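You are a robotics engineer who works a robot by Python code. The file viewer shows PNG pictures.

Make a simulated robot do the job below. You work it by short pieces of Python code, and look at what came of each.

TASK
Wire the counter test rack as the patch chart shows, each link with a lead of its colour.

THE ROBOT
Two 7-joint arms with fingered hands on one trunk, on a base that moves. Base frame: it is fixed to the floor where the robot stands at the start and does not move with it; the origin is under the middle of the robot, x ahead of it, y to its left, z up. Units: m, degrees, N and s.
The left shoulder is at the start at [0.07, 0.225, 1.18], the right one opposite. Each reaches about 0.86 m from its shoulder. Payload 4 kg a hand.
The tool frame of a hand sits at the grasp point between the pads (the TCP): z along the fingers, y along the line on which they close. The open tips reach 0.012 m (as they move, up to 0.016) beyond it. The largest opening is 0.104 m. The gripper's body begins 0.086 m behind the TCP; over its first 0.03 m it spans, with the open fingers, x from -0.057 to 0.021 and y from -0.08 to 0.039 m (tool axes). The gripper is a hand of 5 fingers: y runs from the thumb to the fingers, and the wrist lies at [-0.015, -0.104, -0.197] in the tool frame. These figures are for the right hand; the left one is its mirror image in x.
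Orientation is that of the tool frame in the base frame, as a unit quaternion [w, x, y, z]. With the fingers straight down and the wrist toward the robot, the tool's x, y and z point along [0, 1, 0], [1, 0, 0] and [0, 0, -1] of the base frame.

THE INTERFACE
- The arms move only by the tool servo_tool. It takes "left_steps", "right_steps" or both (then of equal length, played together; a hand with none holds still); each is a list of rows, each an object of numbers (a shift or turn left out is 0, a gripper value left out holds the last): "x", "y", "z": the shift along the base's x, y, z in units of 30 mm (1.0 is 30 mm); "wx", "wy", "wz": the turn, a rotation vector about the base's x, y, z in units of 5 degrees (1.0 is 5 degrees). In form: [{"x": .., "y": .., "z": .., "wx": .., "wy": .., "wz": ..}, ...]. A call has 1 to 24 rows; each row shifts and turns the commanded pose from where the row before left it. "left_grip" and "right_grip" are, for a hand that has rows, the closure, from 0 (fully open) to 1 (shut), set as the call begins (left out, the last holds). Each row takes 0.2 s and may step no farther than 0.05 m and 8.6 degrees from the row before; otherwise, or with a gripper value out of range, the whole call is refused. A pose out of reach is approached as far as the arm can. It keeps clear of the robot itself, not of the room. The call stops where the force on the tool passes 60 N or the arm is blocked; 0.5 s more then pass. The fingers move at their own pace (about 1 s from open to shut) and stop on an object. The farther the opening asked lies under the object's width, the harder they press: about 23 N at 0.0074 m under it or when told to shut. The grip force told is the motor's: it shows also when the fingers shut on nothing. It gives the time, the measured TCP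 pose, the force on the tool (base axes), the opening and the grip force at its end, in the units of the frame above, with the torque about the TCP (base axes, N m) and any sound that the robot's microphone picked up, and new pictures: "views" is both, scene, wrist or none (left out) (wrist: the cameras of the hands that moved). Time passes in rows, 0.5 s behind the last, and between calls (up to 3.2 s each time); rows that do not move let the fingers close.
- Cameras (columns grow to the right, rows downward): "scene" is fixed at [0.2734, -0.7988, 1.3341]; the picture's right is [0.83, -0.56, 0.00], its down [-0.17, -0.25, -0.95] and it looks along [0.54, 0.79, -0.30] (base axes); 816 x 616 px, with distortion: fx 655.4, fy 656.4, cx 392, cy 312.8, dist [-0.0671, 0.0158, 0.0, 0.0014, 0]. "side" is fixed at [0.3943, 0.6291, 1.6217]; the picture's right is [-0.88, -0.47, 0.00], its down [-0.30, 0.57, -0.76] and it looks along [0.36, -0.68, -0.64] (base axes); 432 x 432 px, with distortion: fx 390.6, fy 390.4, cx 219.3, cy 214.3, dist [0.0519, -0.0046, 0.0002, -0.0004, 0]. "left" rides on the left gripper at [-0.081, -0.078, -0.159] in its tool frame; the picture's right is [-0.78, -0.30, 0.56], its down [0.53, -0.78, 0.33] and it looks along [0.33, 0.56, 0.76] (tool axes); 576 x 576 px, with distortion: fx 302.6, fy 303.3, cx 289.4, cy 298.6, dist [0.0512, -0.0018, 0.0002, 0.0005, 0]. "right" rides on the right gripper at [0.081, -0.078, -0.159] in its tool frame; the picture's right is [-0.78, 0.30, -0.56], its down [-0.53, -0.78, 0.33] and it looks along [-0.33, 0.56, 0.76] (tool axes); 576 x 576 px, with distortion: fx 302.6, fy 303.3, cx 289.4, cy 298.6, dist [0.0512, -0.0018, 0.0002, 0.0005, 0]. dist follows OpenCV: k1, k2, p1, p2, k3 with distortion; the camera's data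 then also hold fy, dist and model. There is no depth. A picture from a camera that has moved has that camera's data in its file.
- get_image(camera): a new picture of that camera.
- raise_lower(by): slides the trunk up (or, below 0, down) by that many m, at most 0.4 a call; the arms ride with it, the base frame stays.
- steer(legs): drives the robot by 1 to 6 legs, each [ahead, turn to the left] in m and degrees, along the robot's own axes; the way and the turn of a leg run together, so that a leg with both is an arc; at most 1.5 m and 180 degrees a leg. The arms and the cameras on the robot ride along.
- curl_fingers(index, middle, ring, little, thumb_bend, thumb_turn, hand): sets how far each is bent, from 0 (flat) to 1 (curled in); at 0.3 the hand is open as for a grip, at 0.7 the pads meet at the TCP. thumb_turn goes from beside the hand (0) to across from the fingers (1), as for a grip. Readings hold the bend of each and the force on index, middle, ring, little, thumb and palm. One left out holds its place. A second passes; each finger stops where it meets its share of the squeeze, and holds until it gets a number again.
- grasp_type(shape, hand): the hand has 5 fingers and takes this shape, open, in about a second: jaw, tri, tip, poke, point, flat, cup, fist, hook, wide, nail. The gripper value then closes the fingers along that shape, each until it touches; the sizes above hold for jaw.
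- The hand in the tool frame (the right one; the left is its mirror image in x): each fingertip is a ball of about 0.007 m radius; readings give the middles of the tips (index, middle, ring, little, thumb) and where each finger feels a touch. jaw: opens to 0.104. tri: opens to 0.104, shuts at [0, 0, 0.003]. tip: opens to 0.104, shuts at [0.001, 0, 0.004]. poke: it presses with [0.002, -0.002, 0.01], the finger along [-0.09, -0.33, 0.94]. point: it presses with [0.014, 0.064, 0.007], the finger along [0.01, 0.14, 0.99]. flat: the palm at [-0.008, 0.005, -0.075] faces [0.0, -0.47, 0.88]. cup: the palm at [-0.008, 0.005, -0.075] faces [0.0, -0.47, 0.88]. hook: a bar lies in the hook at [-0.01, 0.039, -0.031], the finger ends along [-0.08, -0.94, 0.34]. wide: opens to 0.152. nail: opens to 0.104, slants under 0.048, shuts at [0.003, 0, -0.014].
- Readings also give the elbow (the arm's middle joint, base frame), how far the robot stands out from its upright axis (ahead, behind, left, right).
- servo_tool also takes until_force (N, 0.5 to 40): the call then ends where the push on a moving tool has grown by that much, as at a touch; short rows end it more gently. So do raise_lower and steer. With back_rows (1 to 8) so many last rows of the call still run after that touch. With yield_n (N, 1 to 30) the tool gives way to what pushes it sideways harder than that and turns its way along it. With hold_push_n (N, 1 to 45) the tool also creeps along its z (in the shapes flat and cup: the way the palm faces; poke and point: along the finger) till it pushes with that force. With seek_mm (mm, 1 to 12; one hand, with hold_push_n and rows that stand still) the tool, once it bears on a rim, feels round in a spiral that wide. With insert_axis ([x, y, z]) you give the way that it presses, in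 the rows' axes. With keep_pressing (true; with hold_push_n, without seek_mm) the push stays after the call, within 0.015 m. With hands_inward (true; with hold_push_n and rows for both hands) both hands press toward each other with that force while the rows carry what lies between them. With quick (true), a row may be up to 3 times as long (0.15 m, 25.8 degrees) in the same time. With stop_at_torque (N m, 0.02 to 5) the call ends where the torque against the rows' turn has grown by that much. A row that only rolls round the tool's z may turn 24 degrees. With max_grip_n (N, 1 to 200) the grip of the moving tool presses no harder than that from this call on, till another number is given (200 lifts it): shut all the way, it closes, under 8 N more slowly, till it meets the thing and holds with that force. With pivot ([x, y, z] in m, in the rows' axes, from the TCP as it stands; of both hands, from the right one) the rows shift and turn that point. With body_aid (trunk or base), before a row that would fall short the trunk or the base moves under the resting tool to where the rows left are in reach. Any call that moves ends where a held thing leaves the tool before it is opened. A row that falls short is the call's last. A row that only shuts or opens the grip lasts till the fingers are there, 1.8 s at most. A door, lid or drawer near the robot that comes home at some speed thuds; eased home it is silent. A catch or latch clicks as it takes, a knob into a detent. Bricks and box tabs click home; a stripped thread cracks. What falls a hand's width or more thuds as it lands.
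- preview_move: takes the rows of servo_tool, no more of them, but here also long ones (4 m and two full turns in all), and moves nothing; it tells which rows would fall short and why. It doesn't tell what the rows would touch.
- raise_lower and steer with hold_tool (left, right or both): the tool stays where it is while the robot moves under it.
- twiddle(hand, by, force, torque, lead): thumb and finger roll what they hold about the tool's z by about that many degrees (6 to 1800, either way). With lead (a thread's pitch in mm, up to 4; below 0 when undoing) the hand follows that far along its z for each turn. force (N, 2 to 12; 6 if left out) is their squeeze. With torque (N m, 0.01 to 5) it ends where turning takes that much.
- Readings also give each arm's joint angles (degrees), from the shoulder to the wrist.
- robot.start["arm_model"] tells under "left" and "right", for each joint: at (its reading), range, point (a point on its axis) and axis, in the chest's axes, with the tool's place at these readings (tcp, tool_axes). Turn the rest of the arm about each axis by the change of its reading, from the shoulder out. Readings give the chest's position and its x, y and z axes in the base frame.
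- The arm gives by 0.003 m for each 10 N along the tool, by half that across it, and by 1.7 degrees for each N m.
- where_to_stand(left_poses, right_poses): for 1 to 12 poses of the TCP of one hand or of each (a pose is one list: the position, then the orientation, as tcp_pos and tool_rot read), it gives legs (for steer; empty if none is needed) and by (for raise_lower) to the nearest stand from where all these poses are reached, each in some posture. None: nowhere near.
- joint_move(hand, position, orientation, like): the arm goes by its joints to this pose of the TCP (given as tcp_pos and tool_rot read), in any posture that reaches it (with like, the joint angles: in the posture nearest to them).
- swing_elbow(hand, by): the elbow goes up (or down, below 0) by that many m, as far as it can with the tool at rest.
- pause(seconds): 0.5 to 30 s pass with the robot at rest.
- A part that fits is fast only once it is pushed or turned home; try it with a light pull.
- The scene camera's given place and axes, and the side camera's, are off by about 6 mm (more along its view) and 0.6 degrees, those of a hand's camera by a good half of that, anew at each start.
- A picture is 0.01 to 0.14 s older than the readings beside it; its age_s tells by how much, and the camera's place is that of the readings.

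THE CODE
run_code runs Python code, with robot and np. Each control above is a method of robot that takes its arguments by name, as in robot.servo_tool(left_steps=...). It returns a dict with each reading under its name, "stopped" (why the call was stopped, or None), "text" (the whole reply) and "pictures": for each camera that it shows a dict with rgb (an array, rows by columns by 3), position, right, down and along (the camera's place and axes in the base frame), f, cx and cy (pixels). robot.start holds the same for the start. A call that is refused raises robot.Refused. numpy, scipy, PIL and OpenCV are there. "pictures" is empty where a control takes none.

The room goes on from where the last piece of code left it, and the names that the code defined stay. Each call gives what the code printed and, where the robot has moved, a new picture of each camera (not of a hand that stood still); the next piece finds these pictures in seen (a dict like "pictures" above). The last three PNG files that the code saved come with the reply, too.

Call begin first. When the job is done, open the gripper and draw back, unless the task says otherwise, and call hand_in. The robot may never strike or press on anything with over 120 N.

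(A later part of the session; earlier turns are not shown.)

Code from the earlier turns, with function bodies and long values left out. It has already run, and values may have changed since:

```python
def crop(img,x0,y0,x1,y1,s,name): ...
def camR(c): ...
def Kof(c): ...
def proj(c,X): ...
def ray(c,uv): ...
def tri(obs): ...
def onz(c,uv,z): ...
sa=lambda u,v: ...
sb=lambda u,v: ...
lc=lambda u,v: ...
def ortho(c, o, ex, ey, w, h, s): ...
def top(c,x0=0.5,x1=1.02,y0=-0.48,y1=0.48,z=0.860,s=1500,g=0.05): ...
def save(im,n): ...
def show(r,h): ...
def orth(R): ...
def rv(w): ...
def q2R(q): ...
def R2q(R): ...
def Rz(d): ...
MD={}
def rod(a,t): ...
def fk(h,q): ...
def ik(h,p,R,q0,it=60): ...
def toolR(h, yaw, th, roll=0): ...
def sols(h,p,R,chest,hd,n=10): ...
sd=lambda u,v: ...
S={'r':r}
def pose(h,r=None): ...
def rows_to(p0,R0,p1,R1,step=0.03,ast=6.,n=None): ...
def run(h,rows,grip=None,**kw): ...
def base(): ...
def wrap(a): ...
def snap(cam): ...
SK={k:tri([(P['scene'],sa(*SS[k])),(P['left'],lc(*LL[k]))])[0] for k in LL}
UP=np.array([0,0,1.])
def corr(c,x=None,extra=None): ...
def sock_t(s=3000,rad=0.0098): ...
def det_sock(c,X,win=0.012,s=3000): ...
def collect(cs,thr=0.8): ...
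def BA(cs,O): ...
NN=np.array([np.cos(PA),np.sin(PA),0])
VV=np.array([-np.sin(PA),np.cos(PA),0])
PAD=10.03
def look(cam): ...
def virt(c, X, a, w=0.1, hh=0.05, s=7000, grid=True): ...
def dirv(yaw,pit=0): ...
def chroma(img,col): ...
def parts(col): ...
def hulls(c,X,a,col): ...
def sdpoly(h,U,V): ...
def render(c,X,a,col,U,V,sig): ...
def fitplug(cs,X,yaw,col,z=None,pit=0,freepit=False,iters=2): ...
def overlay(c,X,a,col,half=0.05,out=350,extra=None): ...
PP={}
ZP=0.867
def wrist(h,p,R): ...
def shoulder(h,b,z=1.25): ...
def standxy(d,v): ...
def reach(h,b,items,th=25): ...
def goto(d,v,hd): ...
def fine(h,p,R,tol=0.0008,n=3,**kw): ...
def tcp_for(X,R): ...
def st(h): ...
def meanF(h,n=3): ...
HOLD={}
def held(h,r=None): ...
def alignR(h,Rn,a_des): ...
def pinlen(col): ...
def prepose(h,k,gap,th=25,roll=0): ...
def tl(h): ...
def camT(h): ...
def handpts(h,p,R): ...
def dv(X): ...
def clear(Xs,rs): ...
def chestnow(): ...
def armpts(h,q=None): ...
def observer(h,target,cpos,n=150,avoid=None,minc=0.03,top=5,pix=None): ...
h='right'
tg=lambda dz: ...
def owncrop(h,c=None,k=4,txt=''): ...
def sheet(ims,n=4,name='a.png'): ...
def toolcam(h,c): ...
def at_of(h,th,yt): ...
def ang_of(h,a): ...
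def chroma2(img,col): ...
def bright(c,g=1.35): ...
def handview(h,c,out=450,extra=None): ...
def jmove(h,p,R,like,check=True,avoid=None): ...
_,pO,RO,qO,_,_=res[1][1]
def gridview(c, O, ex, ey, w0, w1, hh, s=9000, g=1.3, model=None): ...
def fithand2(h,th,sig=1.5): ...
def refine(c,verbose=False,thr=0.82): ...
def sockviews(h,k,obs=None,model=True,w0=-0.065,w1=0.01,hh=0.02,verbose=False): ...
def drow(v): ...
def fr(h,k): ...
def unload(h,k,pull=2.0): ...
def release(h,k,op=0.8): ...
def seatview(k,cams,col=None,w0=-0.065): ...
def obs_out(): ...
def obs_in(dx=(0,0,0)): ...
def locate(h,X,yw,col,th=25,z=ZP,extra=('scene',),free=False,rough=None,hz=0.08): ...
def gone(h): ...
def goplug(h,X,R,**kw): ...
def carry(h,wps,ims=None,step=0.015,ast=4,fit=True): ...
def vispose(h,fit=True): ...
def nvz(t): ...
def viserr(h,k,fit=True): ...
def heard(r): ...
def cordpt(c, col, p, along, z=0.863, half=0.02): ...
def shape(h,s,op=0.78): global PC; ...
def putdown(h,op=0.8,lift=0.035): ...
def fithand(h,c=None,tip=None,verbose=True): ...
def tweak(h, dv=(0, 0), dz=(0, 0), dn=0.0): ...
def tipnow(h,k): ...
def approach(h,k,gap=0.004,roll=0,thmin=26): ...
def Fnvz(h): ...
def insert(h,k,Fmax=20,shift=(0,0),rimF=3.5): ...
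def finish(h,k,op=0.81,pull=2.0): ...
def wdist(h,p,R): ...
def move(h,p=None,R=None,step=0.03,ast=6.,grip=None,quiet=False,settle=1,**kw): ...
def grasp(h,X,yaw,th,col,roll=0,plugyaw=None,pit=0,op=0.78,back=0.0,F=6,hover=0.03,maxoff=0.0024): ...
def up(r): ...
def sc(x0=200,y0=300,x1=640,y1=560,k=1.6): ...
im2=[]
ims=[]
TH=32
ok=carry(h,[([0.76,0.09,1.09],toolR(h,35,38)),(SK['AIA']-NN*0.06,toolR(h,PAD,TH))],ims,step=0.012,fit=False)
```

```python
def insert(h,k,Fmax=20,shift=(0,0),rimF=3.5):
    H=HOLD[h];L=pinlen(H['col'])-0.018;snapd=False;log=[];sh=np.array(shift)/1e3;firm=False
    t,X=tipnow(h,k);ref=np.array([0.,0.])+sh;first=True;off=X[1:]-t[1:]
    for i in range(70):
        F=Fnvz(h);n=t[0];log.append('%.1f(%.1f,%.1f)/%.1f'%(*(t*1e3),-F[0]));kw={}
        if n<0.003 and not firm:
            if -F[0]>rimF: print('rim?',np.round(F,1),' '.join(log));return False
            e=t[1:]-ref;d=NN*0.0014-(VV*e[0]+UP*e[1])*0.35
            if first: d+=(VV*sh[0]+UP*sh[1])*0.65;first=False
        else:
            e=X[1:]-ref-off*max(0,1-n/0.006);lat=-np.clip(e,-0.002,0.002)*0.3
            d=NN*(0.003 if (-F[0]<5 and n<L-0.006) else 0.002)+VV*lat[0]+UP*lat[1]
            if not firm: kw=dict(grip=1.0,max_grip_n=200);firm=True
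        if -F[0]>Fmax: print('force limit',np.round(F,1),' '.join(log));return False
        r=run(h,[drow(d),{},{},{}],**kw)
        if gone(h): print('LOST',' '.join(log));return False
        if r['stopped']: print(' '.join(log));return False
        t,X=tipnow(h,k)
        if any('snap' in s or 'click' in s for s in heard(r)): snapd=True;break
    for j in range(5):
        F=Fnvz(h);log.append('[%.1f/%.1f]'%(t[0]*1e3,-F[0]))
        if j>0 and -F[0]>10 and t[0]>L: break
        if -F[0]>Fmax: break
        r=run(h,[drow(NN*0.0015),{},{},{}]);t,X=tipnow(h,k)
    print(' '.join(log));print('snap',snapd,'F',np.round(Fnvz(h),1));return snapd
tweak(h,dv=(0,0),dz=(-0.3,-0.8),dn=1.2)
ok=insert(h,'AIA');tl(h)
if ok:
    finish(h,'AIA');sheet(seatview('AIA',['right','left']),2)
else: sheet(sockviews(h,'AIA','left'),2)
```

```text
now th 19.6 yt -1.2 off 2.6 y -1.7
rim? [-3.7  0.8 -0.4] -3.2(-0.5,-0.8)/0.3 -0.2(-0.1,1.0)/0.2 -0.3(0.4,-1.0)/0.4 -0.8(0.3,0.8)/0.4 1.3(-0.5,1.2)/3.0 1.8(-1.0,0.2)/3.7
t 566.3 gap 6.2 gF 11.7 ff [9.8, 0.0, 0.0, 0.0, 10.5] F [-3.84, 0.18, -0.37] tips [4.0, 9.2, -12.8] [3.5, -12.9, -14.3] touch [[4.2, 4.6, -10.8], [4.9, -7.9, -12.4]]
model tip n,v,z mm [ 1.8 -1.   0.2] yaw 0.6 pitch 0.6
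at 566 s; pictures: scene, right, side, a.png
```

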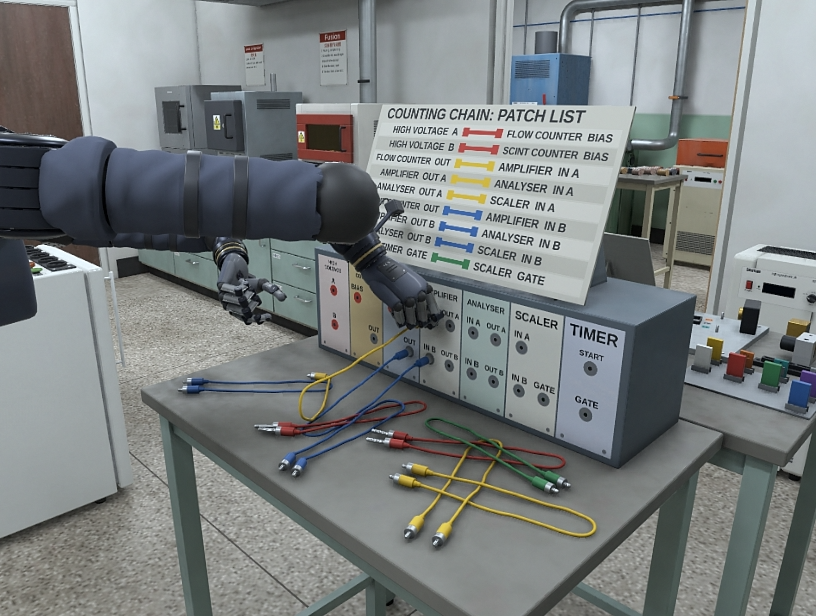

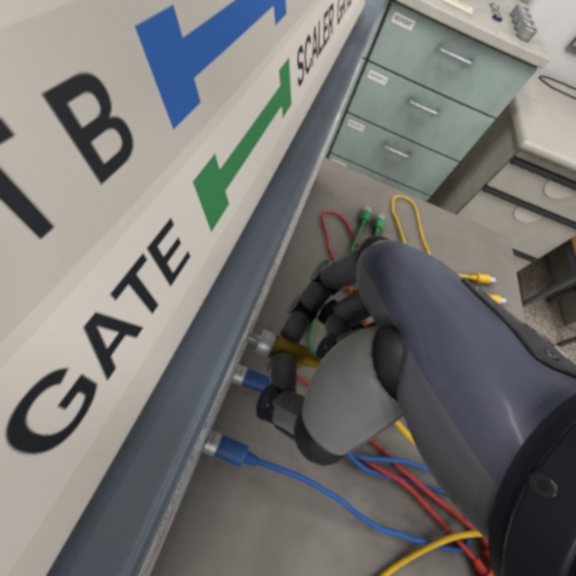

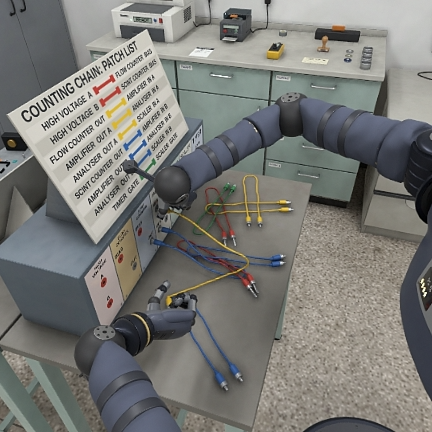

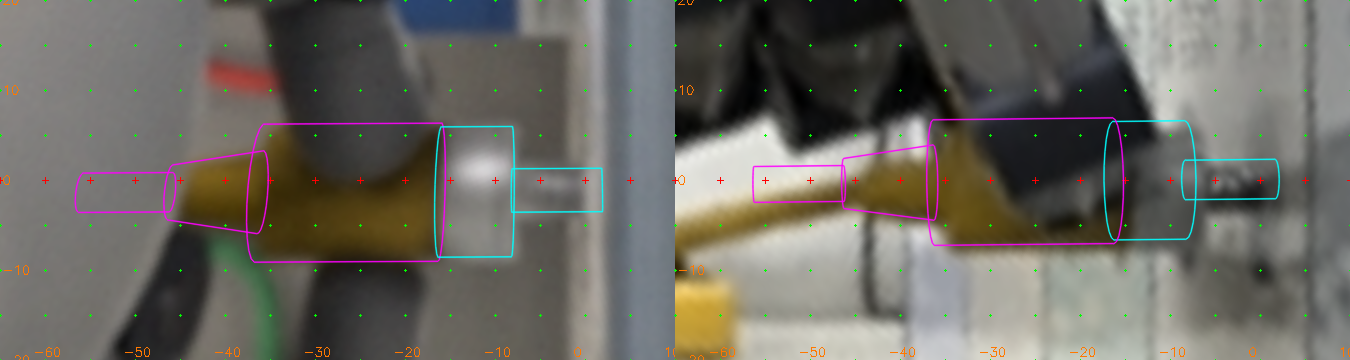

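```python
r=run(h,[drow(VV*0.001),{},{},{}]);fr(h,'AIA')
ok=insert(h,'AIA',rimF=7);tl(h)
if ok:
    finish(h,'AIA');sheet(seatview('AIA',['right','left']),2)
else: sheet(sockviews(h,'AIA','left'),2)
```

```text
tip n,v,z [ 2.8 -0.4 -0.1] F n,v,z [-4.4  0.2 -0.4] gF 12.6 gap 0.0062
   >> heard: snap
2.8(-0.4,-0.1)/4.4 3.1(-0.4,0.9)/4.9 3.8(1.1,0.6)/7.5 6.0(0.5,0.4)/9.6 7.5(0.5,0.1)/11.7 [11.6/8.9] [11.9/10.5]
snap True F [-10.5  -0.7   1. ]
t 572.6 gap 6.1 gF 23.1 ff [21.2, 0.0, 0.0, 0.1, 20.0] F [-10.22, -2.49, 1.05] tips [3.0, 9.0, -13.5] [2.7, -13.4, -14.7] touch [[3.6, 4.3, -9.3], [3.5, -8.2, -11.4]]
tip n,v,z [9.4 1.2 0.6] F n,v,z [4.8 0.  1.5] gF 23.0 gap 0.0049
t 578.4 gap 18.9 gF 0.1 ff [0.0, 0.0, 0.1, 0.0, 0.1] F [0.1, 0.04, 0.48] tips [2.0, 17.1, -13.3] [1.9, -18.4, -15.5] touch ['--', '--']
at 581 s; pictures: scene, right, side, a.png
```

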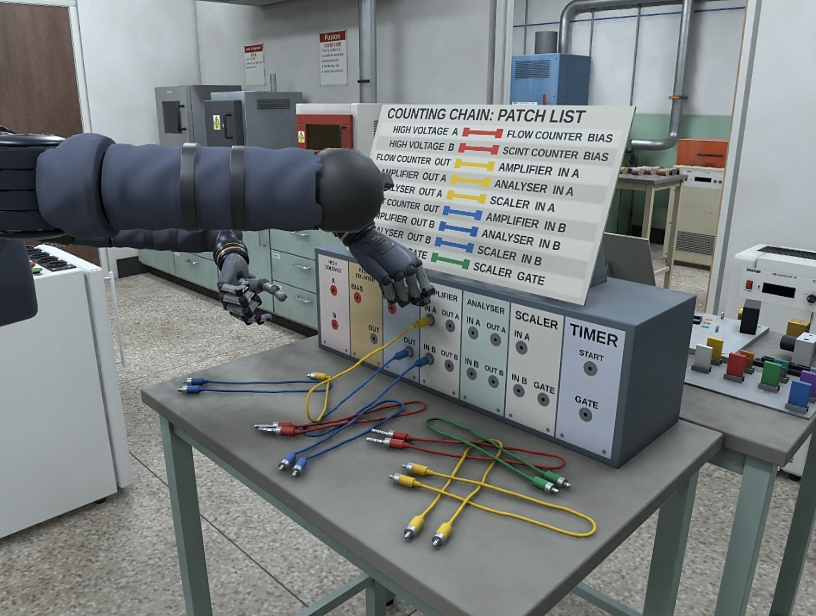

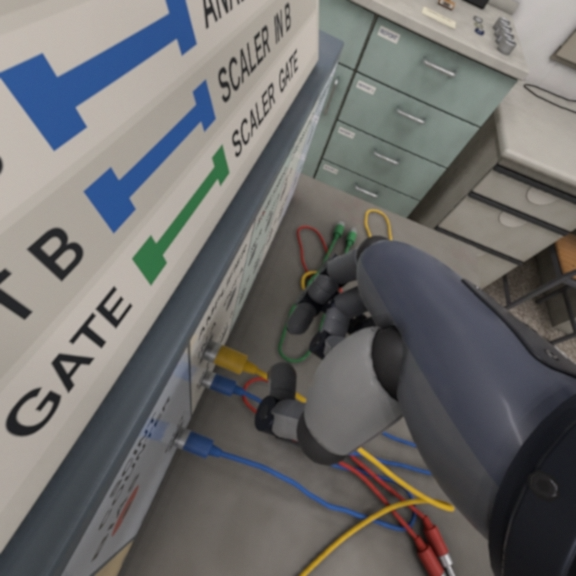

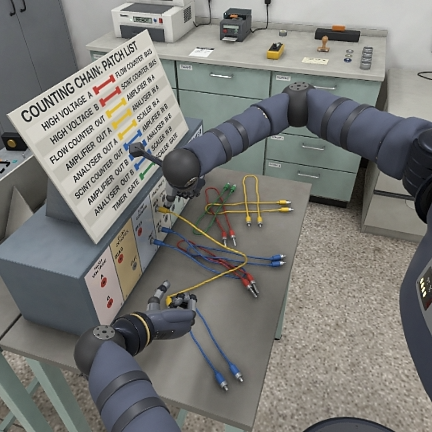

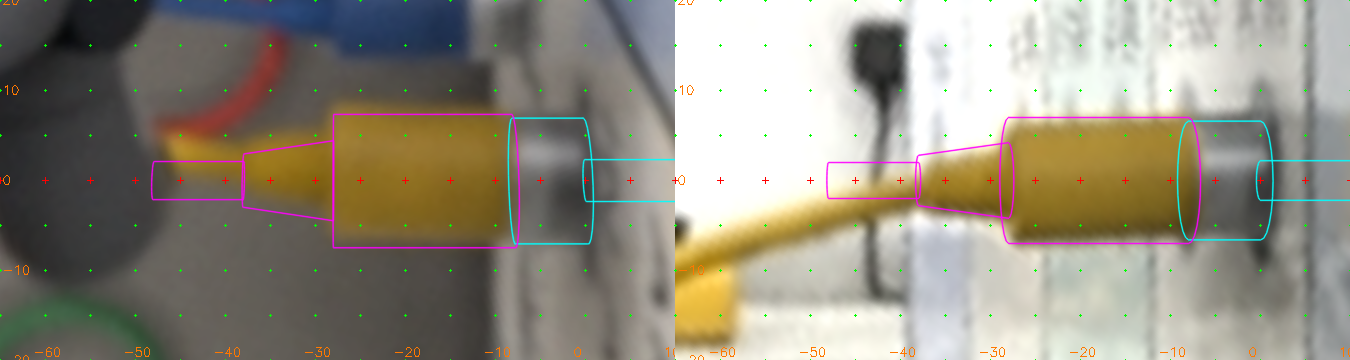

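```python
def unload(h,k,pull=1.5):
    for i in range(16):
        F=np.array(S['r'].get(h+'_mean force',S['r'][h+'_force']));Fn=F@NN
        if Fn>pull: break
        d=-NN*np.clip((pull-Fn)/3000,0.0007,0.0025)+(VV*(F@VV)+UP*F[2])*0.00012
        run(h,[drow(d),{},{},{}])
    fr(h,k)
obs_out()
p,R=pose(h);move(h,p-NN*0.06,R,quiet=True)
R=toolR(h,100,20);move(h,tcp_for([0.77,0.10,1.03],R),R)
c=refine(look(h));cs=look('scene');cl=refine(look('left'))
X,yw,pt,e=fitplug([c,cs,cl],[0.775,0.19,0.868],140,'yellow',freepit=True);print(X,yw,pt,e)
sheet([overlay(bright(x,1.1),X,dirv(yw,pt),'yellow',half=0.07,out=400) for x in (c,cs,cl)],3)
```

```text
right at [0.7703 0.0993 1.0192] err 4.9mm 0.5deg F [-0.1, 0.1, 0.5] q [89, 76, -102, 120, -128, 47, -100] elb z 1.26
[0.7798 0.1842 0.8678] 128.5872885167669 2.695643568838366 0.23980749366870308
at 589 s; pictures: scene, right, left, side, a.png
```

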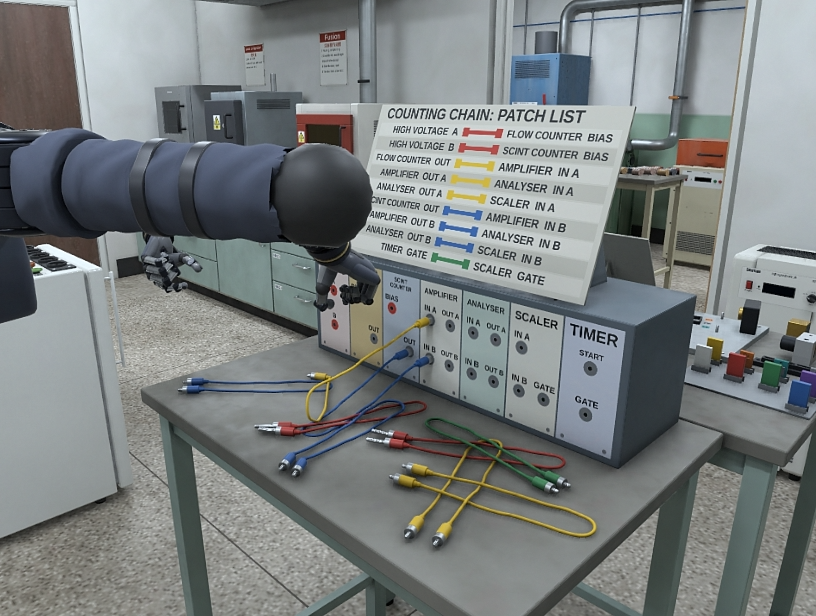

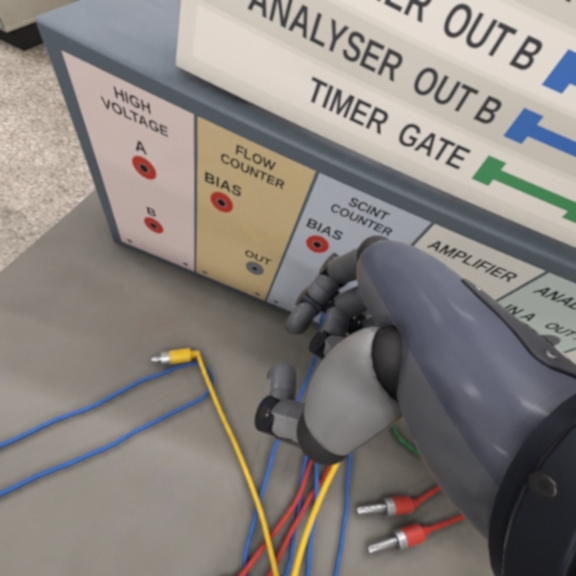

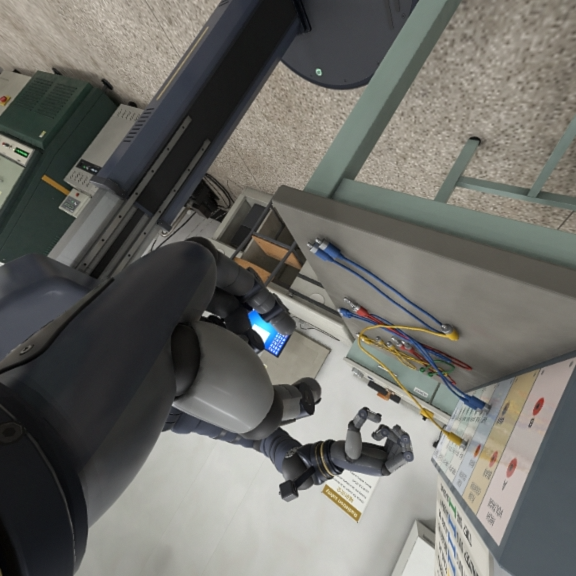

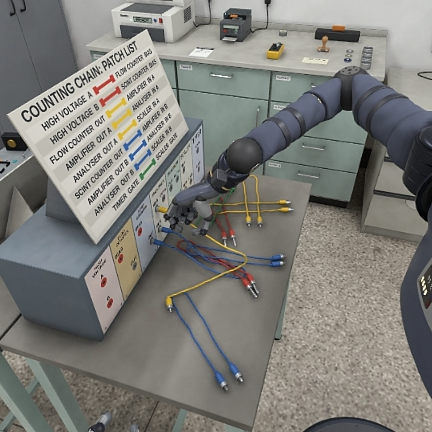

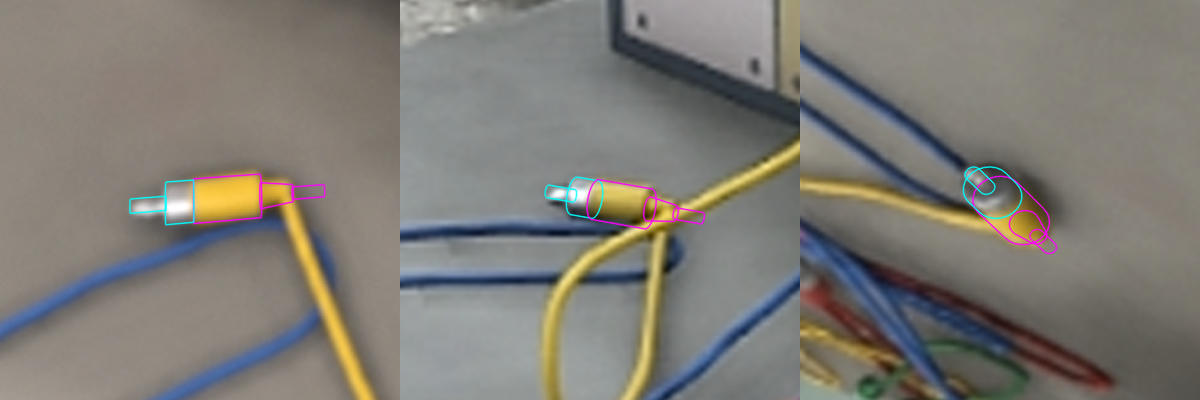

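```python
def shift(h,X,yw,col,dest,dyaw,th=14,via=None,op=0.79,pit=0,lift=0.012,plugyaw=None,roll=0):
    shape(h,'tip')
    ok=grasp(h,X,yw,th,col,op=op,pit=pit,back=0.0,F=6,plugyaw=plugyaw,roll=roll,maxoff=0.003)
    if not ok: return None
    wps=[(np.array(X)+UP*lift,toolR(h,yw,th,roll))]+[(np.array(a),toolR(h,b,th)) for a,b in (via or [])]+[(np.r_[dest[:2],0.877],toolR(h,dyaw,th))]
    if not carry(h,wps,step=0.02,ast=6,fit=False): return None
    return putdown(h)
o=shift(h,np.r_[X[:2],ZP],yw,'yellow',(0.785,0.26),70,via=[([0.79,0.22,0.88],100)])
if o:
    shape(h,'nail') if False else None
    X,yw,pt,ims=locate(h,np.r_[o[0][:2],ZP],o[1],'yellow');sheet(ims)
```

```text
pinch-aim mm [-0.   0.7  1.2]
t 597.7 gap 22.6 gF 0.1 ff [0.0, 0.0, 0.0, 0.0, 0.6] F [-0.22, -0.81, 2.29] tips [-0.2, 18.4, 4.5] [-0.2, -18.8, 3.0] touch ['--', [-6.4, -20.2, 11.4]]
t 599.5 gap 7.0 gF 6.0 ff [6.9, 0.1, 0.1, 0.0, 5.7] F [-0.13, -0.07, 1.27] tips [0.6, 11.8, 4.5] [0.1, -12.1, 2.8] touch [[1.2, 7.7, 4.6], [0.0, -5.9, 4.8]]
th 14.0 off 1.6
   at [0.778 0.182 0.879] F [-1.  -0.8 -0.1] gF 6.2 gap 0.0071 q [80, 54, -111, 97, -119, 25, -130]
   at [0.793 0.22  0.88 ] F [0.4 0.1 0.7] gF 6.0 gap 0.0071 q [70, 47, -97, 100, -147, 52, -86]
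   at [0.784 0.263 0.876] F [-0.8  0.6 -0.2] gF 6.2 gap 0.0071 q [66, 32, -92, 96, -152, 81, -59]
plug [0.7859 0.2609 0.867 ] yaw 75.5 pit -0.0 rms 0.13 d 0.080 v 0.294
at 609 s; pictures: scene, right, side, a.png
```

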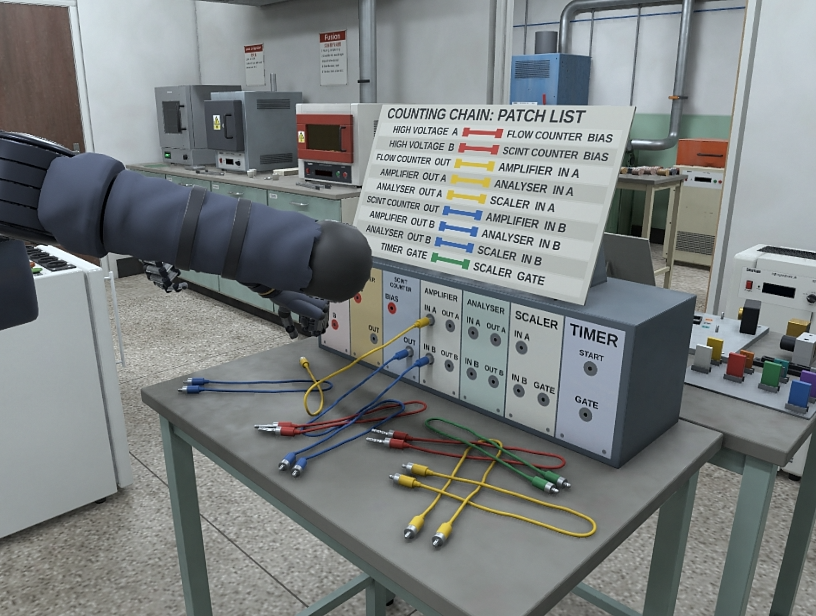

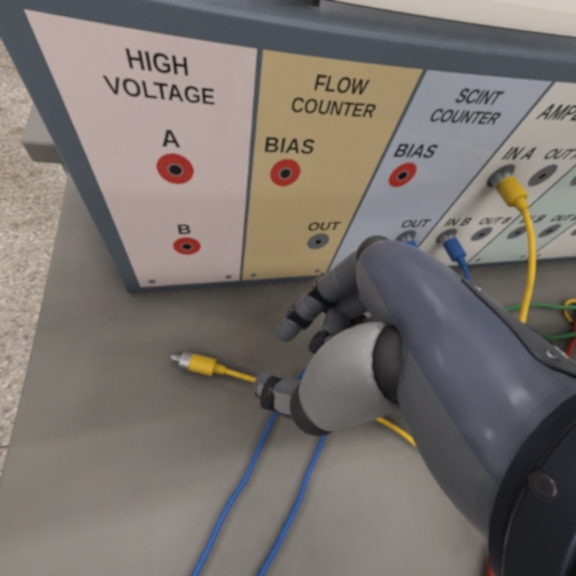

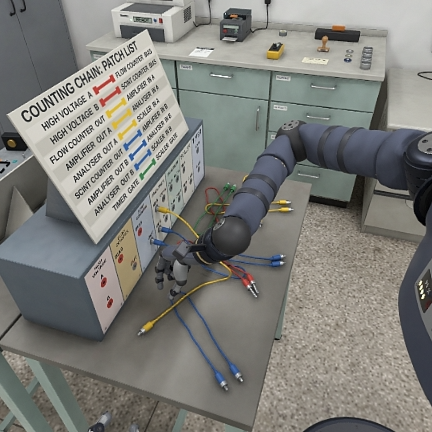

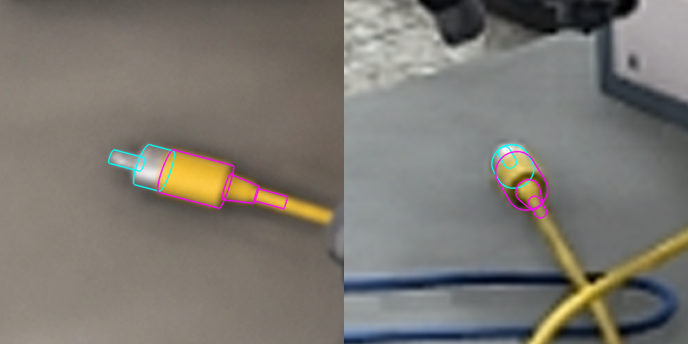

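```python
def nailpick(h,X,yw,col,th=29,pit=0,back=0.0,F=14,roll=0):
    shape(h,'nail')
    if not grasp(h,X,yw,th,col,pit=pit,back=back,roll=roll): return False
    if not carry(h,[(np.array(X)+UP*0.015,toolR(h,yw,th,roll))],step=0.006,fit=False): return False
    run(h,[{}]*3,grip=1.0,max_grip_n=F);tl(h);return not gone(h)
def obs_for(k,dv_=0.0):
    v=(SK[k]-SK['AOB'])@VV;d=VV*(v-0.062+dv_)+UP*(SK[k][2]-0.925)*0.7-NN*0.005
    p,_=pose('left')
    if (pO+d-p)@VV<-0.1: move('left',pO+d+VV*0.08+UP*0.02,RO,quiet=True,until_force=8)
    move('left',pO+d,RO,quiet=True,step=0.02,until_force=8)
TH=29
ok=nailpick(h,X,yw,'yellow',TH)
if ok: ok=carry(h,[([0.79,0.21,0.91],toolR(h,42,TH)),(SK['FO']-NN*0.06,toolR(h,PAD,TH))],step=0.015,fit=False)
if ok:
    obs_for('FO');tl(h);sheet(sockviews(h,'FO','left',w0=-0.09,verbose=True),1,'b.png')
```

```text
pinch-aim mm [-0.2  0.1  0.5]
t 619.5 gap 23.2 gF 0.0 ff [2.4, 0.1, 0.1, 0.1, 3.0] F [-0.75, -1.64, 5.67] tips [1.8, 18.6, -13.9] [2.1, -19.5, -15.3] touch [[-3.1, 22.1, -8.4], [-1.6, -22.0, -7.0]]
t 620.8 gap 9.6 gF 6.0 ff [9.5, 0.1, 0.0, 0.1, 7.0] F [0.19, -0.62, 4.69] tips [3.9, 10.8, -13.9] [2.9, -13.6, -15.1] touch [[1.7, 8.1, -11.9], [2.3, -9.0, -14.1]]
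th 29.0 off 1.4
   at [0.787 0.261 0.879] F [0.6 0.1 0. ] gF 2.8 gap 0.0084 q [70, 38, -104, 98, -162, 61, -42]
t 622.5 gap 8.0 gF 6.6 ff [6.3, 0.1, 0.0, 0.1, 6.4] F [-0.18, -0.17, 0.12] tips [3.5, 10.0, -13.7] [2.3, -14.0, -15.2] touch [[2.4, 5.4, -14.0], [2.5, -7.8, -14.4]]
   at [0.788 0.208 0.911] F [-0.1  0.   0.2] gF 6.3 gap 0.0079 q [68, 35, -97, 102, -155, 92, -24]
   at [0.826 0.156 0.925] F [ 0.6 -0.2 -0.7] gF 5.8 gap 0.0079 q [77, 29, -104, 87, -135, 102, -4]
t 635.0 gap 8.5 gF 5.8 ff [7.4, 0.1, 0.1, 0.0, 7.4] F [-0.3, -0.2, 0.1] tips [2.7, 10.0, -14.2] [3.3, -14.5, -15.4] touch [[3.0, 4.7, -13.4], [2.7, -7.9, -14.7]]
refine right ['FB', 'FO', 'SB', 'AOA', 'AOB', 'NIA', 'NOA', 'NIB', 'CG'] [-0.6  1.  -0.8] [-0.09 -0.09 -0.01] before 3.67 after 0.59
refine left ['HVB', 'FB', 'FO'] [0.  1.1 0.6] [0.04 0.01 0.1 ] before 2.01 after 0.37
model tip n,v,z mm [-30.9  -0.3  -0.9] yaw -0.1 pitch -0.0
at 635 s; pictures: scene, right, left, side, b.png
```

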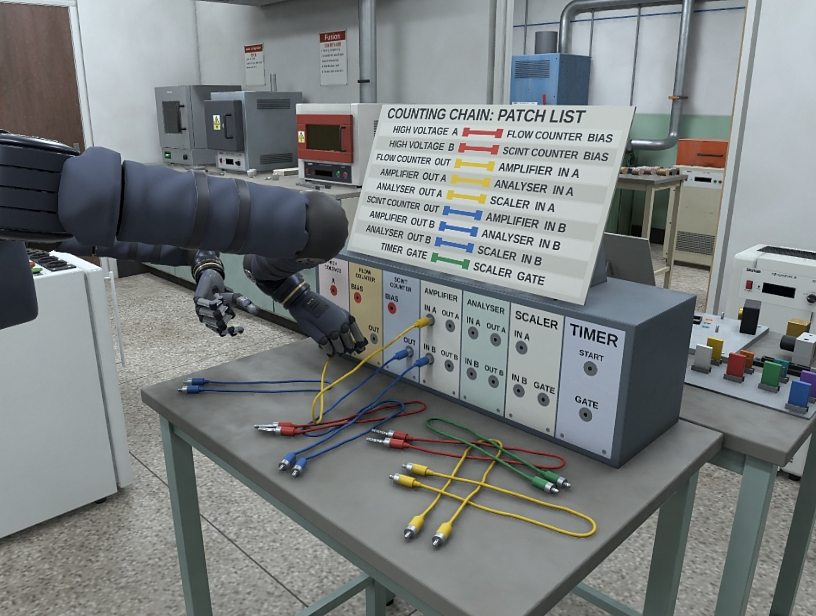

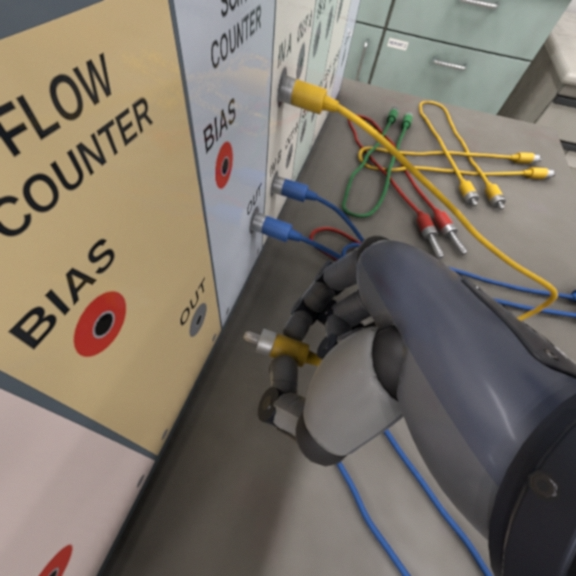

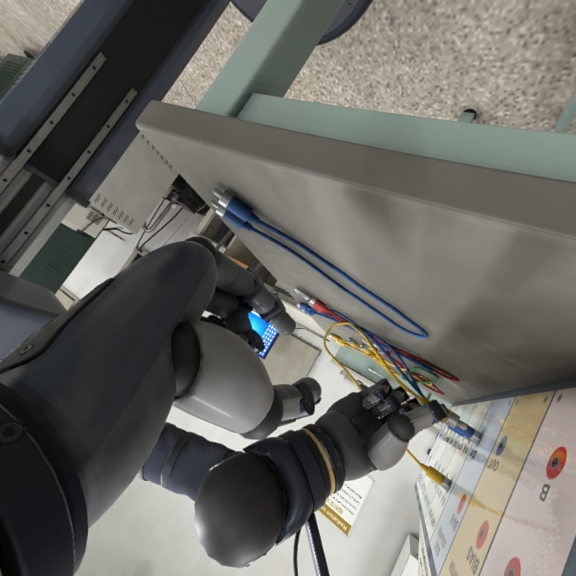

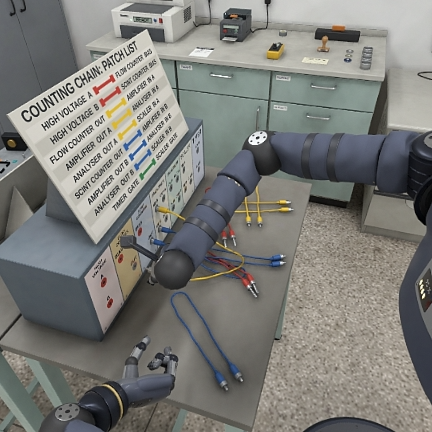

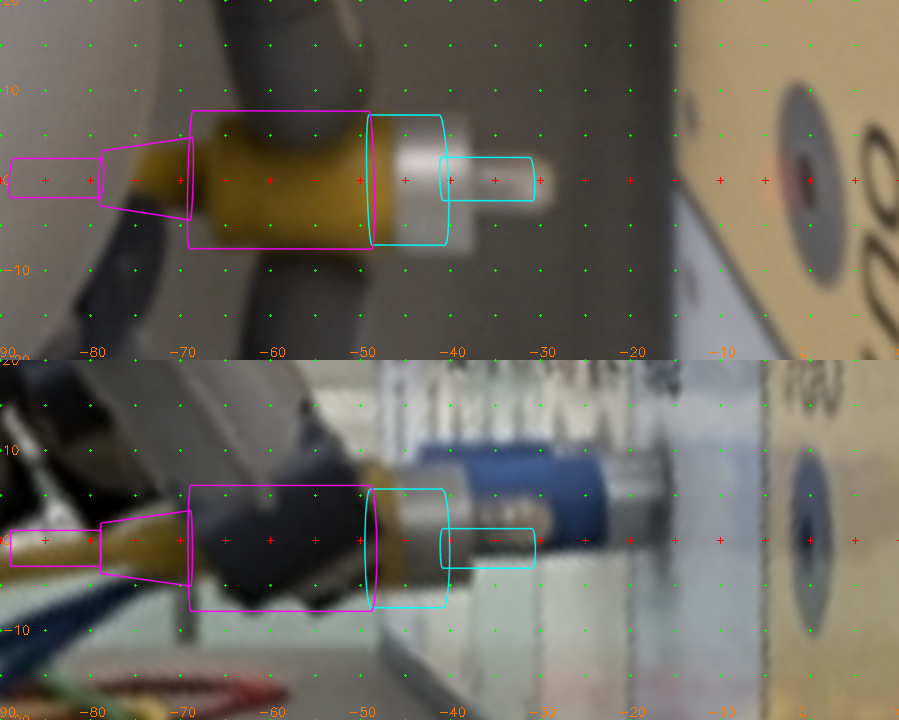

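```python
def insert(h,k,Fmax=20,shift=(0,0),rimF=3.5):
    H=HOLD[h];L=pinlen(H['col'])-0.018;snapd=False;log=[];sh=np.array(shift)/1e3;firm=False
    t,X=tipnow(h,k);ref=np.array([0.,0.])+sh;first=True;off=X[1:]-t[1:];hist=[]
    for i in range(70):
        F=Fnvz(h);n=t[0];log.append('%.1f(%.1f,%.1f)/%.1f'%(*(t*1e3),-F[0]));kw={}
        if n<0.003 and not firm:
            if (-F[0]>rimF and n<0.0012) or -F[0]>rimF+3.5: print('rim?',np.round(F,1),' '.join(log));return False
            e=t[1:]-ref;d=NN*0.0014-(VV*e[0]+UP*e[1])*0.3
            if -F[0]>1.5: d+=(VV*F[1]+UP*(F[2]+0.2))*0.0003
            if first: d+=(VV*sh[0]+UP*sh[1])*0.65;first=False
        else:
            e=X[1:]-ref-off*max(0,1-n/0.006);lat=-np.clip(e,-0.002,0.002)*0.3
            d=NN*(0.003 if (-F[0]<5 and n<L-0.006) else 0.002)+VV*lat[0]+UP*lat[1]
            if not firm: kw=dict(grip=1.0,max_grip_n=200);firm=True
        if -F[0]>Fmax: print('force limit',np.round(F,1),' '.join(log));return False
        r=run(h,[drow(d),{},{},{}],**kw)
        if gone(h): print('LOST',' '.join(log));return False
        if r['stopped']: print(' '.join(log));return False
        t,X=tipnow(h,k)
        if any('snap' in s or 'click' in s for s in heard(r)): snapd=True;break
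    for j in range(5):
        F=Fnvz(h);log.append('[%.1f/%.1f]'%(t[0]*1e3,-F[0]))
        if j>0 and -F[0]>10 and t[0]>L: break
        if -F[0]>Fmax: break
        r=run(h,[drow(NN*0.0015),{},{},{}]);t,X=tipnow(h,k)
    print(' '.join(log));print('snap',snapd,'F',np.round(Fnvz(h),1));return snapd
def plugin(h,k,obs,roll=0,thmin=None,op=0.81):
    thmin=thmin or (26 if SK[k][2]<0.95 else 20)
    run(h,[{}]*2,grip=1.0,max_grip_n=22)
    if not approach(h,k,roll=roll,thmin=thmin): return False
    ims=sockviews(h,k,obs)
    ok=insert(h,k)
    if ok:
        finish(h,k,op=op);ims+=seatview(k,[h]+([obs] if obs else []))
    else: tl(h);ims+=sockviews(h,k,obs)
    sheet(ims,2);return ok
tweak(h,dv=(-0.4,0.2),dz=(3.0,0.7),dn=2.3)
ok=plugin(h,'FO','left')
```

```text
now th 26.0 yt -0.6 off -0.0 y -1.7
model tip n,v,z mm [-4.4  0.6 -0.6] yaw -0.0 pitch -0.1
   >> heard: snap
-4.8(0.0,-0.1)/-0.6 -4.7(-1.3,-0.4)/-0.3 -1.6(-0.1,-0.3)/0.0 -1.6(0.2,-1.3)/0.0 0.6(0.2,0.8)/0.6 1.9(-0.9,1.1)/1.9 2.4(-0.4,1.4)/2.0 3.7(1.3,-0.1)/2.3 6.0(1.5,-0.1)/4.2 6.4(0.9,-0.2)/5.7 6.5(-0.0,-0.4)/10.1 9.9(-1.5,-1.2)/9.9 [11.8/10.3] [12.0/12.4]
snap True F [-12.4  -1.5   0.5]
tip n,v,z [ 9.3 -0.6  0.9] F n,v,z [ 2.3 -0.3  0.5] gF 19.5 gap 0.007
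t 661.0 gap 20.2 gF 0.0 ff [0.0, 0.0, 0.1, 0.0, 0.0] F [-0.04, -0.05, 0.13] tips [3.3, 16.9, -13.7] [2.9, -17.9, -14.0] touch ['--', '--']
at 664 s; pictures: scene, right, side, a.png
```

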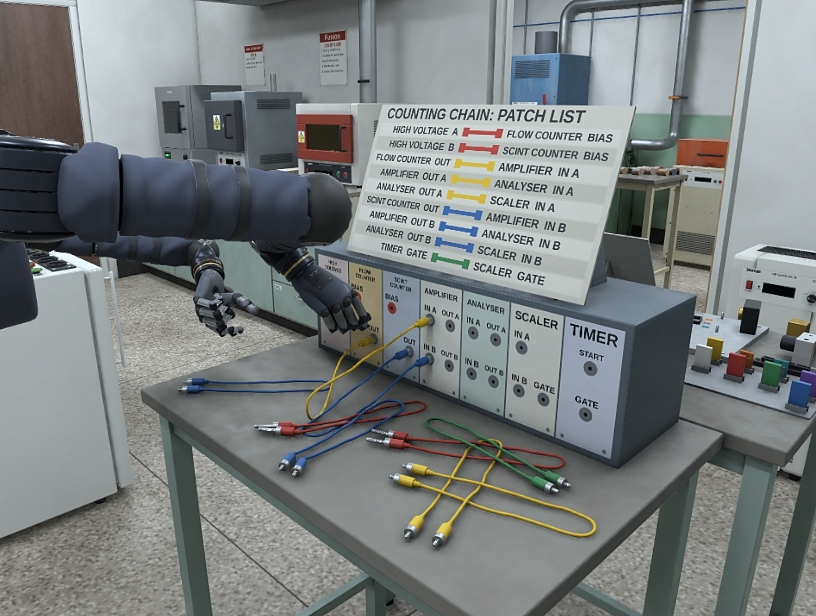

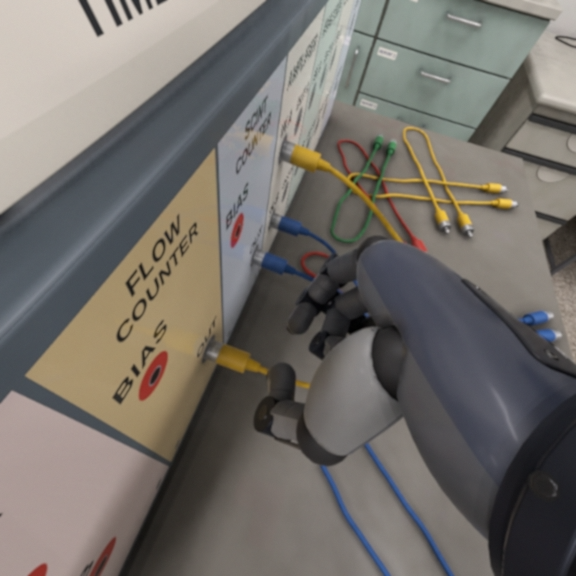

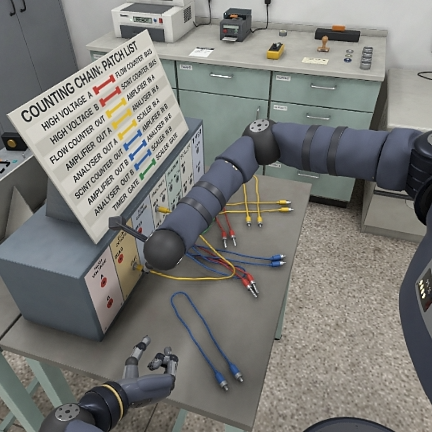

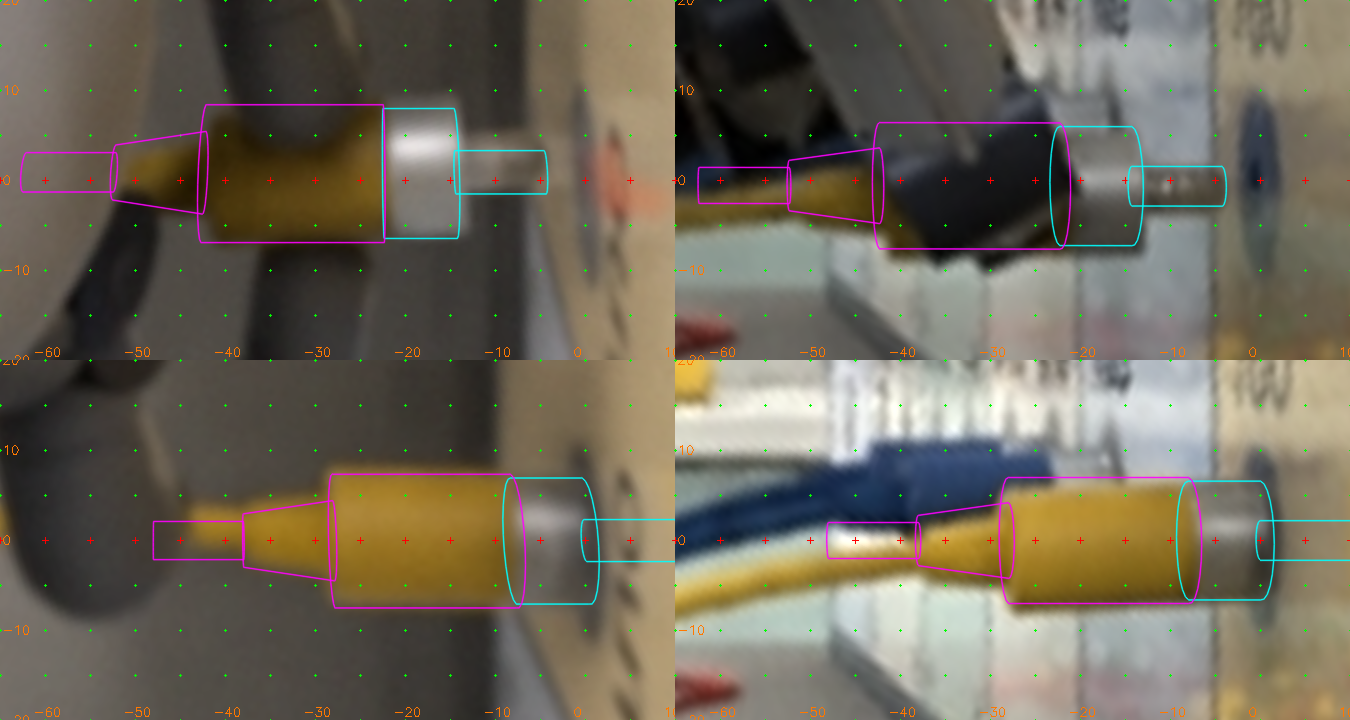

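```python
def plugin(h,k,obs,roll=0,thmin=None,op=0.81):
    thmin=thmin or (26 if SK[k][2]<0.95 else 20)
    if not approach(h,k,roll=roll,thmin=thmin): return False
    ims=sockviews(h,k,obs)
    ok=insert(h,k)
    if ok:
        finish(h,k,op=op);ims+=seatview(k,[h]+([obs] if obs else []))
    else: tl(h);ims+=sockviews(h,k,obs)
    sheet(ims,2);return ok
obs_out()
p,R=pose(h);move(h,p-NN*0.05+UP*0.06,R,quiet=True)
shape(h,'tip')
R=toolR(h,80,15);move(h,[0.79,0.0,1.05],R)
R=toolR(h,125,15);move(h,tcp_for([0.77,-0.15,0.97],R),R)
c=refine(look(h));cs=look('scene');ims=[]
for k,g in (('R2a',(0.753,-0.099)),('R2b',(0.772,-0.075))):
    X,yw,pt,e=fitplug([c,cs],[*g,ZP],130,'red',z=ZP);PP[k]=(X,yw,'red');print(k,X,yw,e);ims.append(overlay(c,X,dirv(yw),'red',half=0.07,out=400))
sheet(ims,2);save(top(c,x0=0.58,x1=0.93,y0=-0.25,y1=0.1,s=1900,z=0.865),'b.png')
```

```text
right at [ 0.7909 -0.0004  1.0508] err 1.3mm 0.3deg F [-1.2, -0.6, 0.3] q [113, 84, -120, 122, -126, 61, -94] elb z 1.27
right at [ 0.7732 -0.1055  0.9956] err 50.4mm 13.5deg F [0.4, -0.5, 0.3] q [124, 102, -132, 106, -88, 45, -173] elb z 1.22
Traceback (most recent call last):
  File "code68", line 15, in <module>
    R=toolR(h,125,15);move(h,tcp_for([0.77,-0.15,0.97],R),R)
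                      ~~~~^^^^^^^^^^^^^^^^^^^^^^^^^^^^^^^^^^
  File "code50", line 11, in move
    if (ep>15 or ea>6) and not r['stopped']: raise RuntimeError('move fell short')
                                             ^^^^^^^^^^^^^^^^^^^^^^^^^^^^^^^^^^^^^
RuntimeError: move fell short
at 674 s; pictures: scene, right, left, side
```

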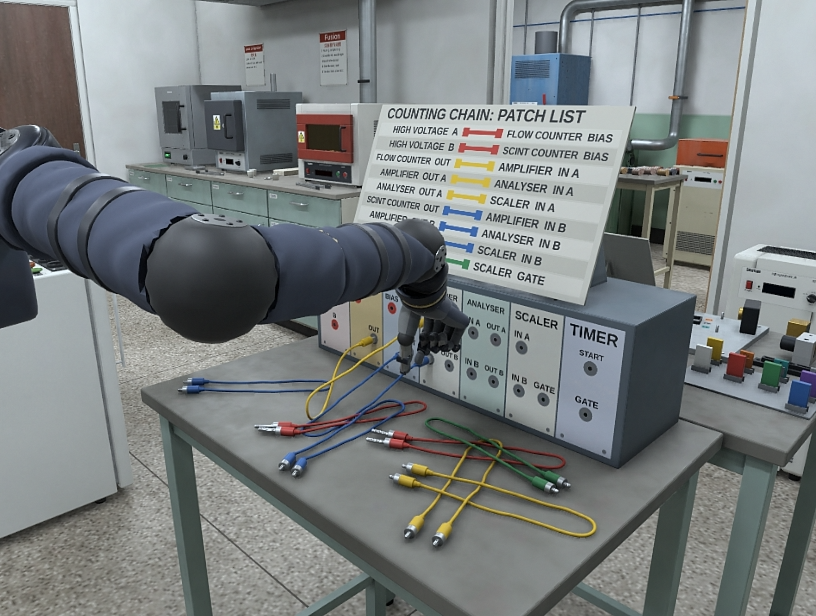

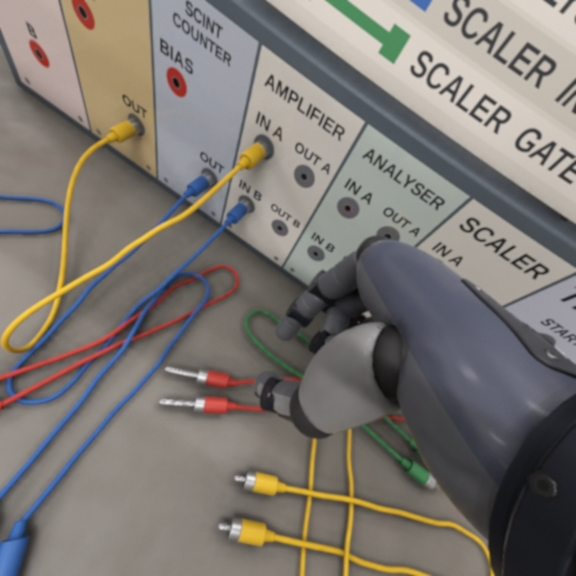

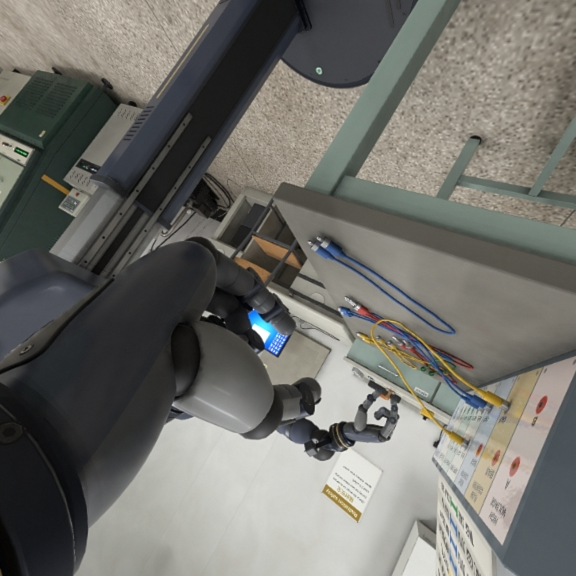

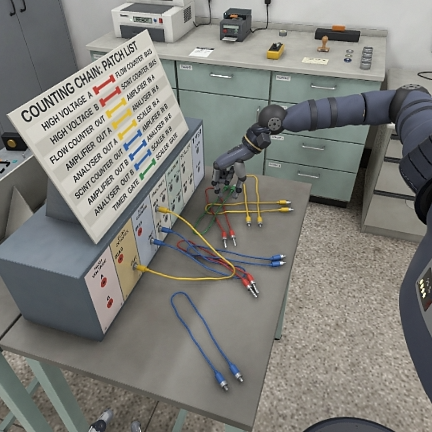

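```python
def swivel(h,p,R,b,cz=1.26,q6sign=None,show=True):
    ch=np.r_[b[:2],cz];out=[];q6sign=q6sign or (1 if h=='right' else -1)
    sv=MD[h]['rg'].copy();MD[h]['rg'][4]=[-400,400];MD[h]['rg'][6]=[-400,400]
    try:
        for q1,q3 in ((20,-20),(45,-55),(65,-85),(85,-110),(100,-130),(115,-145)):
            q0=np.array([q1,45,q3,95,-140 if h=='right' else 40,60*q6sign,-60 if h=='right' else 120.]);q,ok=ik(h,Rz(-b[2])@(np.array(p)-ch),Rz(-b[2])@R,q0)
            if not ok: continue
            if q[5]*q6sign<0: q[4]+=180;q[5]*=-1;q[6]+=180
            q[4]=wrap(q[4]);q[6]=wrap(q[6]);out.append((fk(h,q)[2][3][2]+cz,q))
    finally: MD[h]['rg']=sv
    out.sort(key=lambda t:t[0])
    if show:
        for e,q in out: print('      elb %.2f'%e,np.round(q).astype(int).tolist())
    return out
b=base()
for hd in (22,5,-8):
    for nm,p,yw,th in (('R2',[0.753,-0.099,0.864],130,14),('R2nail',[0.772,-0.075,0.857],130,28)):
        print(hd,nm);swivel(h,p,toolR(h,yw,th),np.r_[b[:2],hd])
print('R1');swivel(h,[0.64,0.048,0.864],toolR(h,150,14),b)
```

```text
22 R2
      elb 1.20 [-11, 81, -17, 91, -65, 33, 146]
      elb 1.23 [31, 86, -66, 91, -51, 27, 137]
      elb 1.24 [65, 86, -103, 91, -45, 25, 134]
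      elb 1.25 [94, 85, -133, 91, -39, 24, 130]
      elb 1.25 [95, 85, -135, 91, -39, 23, 129]
      elb 1.25 [103, 84, -144, 91, -35, 23, 127]
22 R2nail
      elb 1.11 [4, 64, -15, 76, -68, 56, 144]
      elb 1.17 [24, 75, -51, 76, -44, 45, 135]
      elb 1.20 [48, 78, -83, 76, -31, 41, 127]
      elb 1.24 [88, 74, -135, 76, -5, 37, 111]
      elb 1.25 [92, 73, -141, 76, 0, 37, 108]
      elb 1.25 [92, 73, -142, 76, 1, 37, 107]
5 R2
      elb 1.10 [33, 54, -42, 81, -90, 54, 154]
      elb 1.15 [50, 60, -69, 81, -77, 43, 152]
      elb 1.20 [70, 61, -98, 81, -60, 33, 146]
      elb 1.26 [96, 53, -140, 81, -14, 23, 117]
      elb 1.27 [96, 53, -142, 81, -12, 22, 115]
      elb 1.27 [97, 52, -142, 81, -11, 22, 114]
5 R2nail
      elb 1.07 [38, 43, -38, 62, -82, 66, 147]
      elb 1.11 [48, 49, -59, 62, -66, 57, 144]
      elb 1.15 [58, 51, -80, 62, -51, 50, 139]
      elb 1.23 [87, 45, -137, 62, 2, 41, 112]
      elb 1.24 [88, 44, -141, 62, 8, 41, 109]
      elb 1.24 [89, 43, -143, 62, 10, 41, 107]
-8 R2
      elb 1.08 [49, 35, -53, 68, -94, 59, 150]
      elb 1.13 [59, 39, -73, 68, -80, 50, 149]
      elb 1.17 [70, 40, -95, 68, -63, 40, 145]
      elb 1.26 [92, 31, -139, 68, -6, 28, 114]
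      elb 1.26 [93, 30, -140, 68, -3, 28, 112]
      elb 1.26 [93, 30, -142, 68, 0, 28, 110]
-8 R2nail
      elb 1.08 [53, 23, -48, 44, -85, 69, 140]
      elb 1.11 [58, 26, -64, 44, -70, 63, 139]
      elb 1.13 [64, 28, -80, 44, -56, 58, 136]
      elb 1.20 [82, 22, -137, 44, 5, 50, 114]
      elb 1.21 [83, 22, -138, 44, 7, 50, 114]
      elb 1.21 [83, 21, -140, 44, 9, 50, 113]
R1
      elb 1.18 [7, 78, -40, 115, -93, 32, 167]
      elb 1.21 [43, 82, -80, 115, -89, 24, 167]
      elb 1.24 [82, 80, -124, 115, -84, 17, 166]
      elb 1.26 [99, 77, -144, 115, -79, 13, 164]
      elb 1.26 [99, 77, -144, 115, -79, 13, 164]
      elb 1.26 [100, 77, -144, 115, -79, 12, 164]
at 674 s; pictures: none, as the robot has not moved
```

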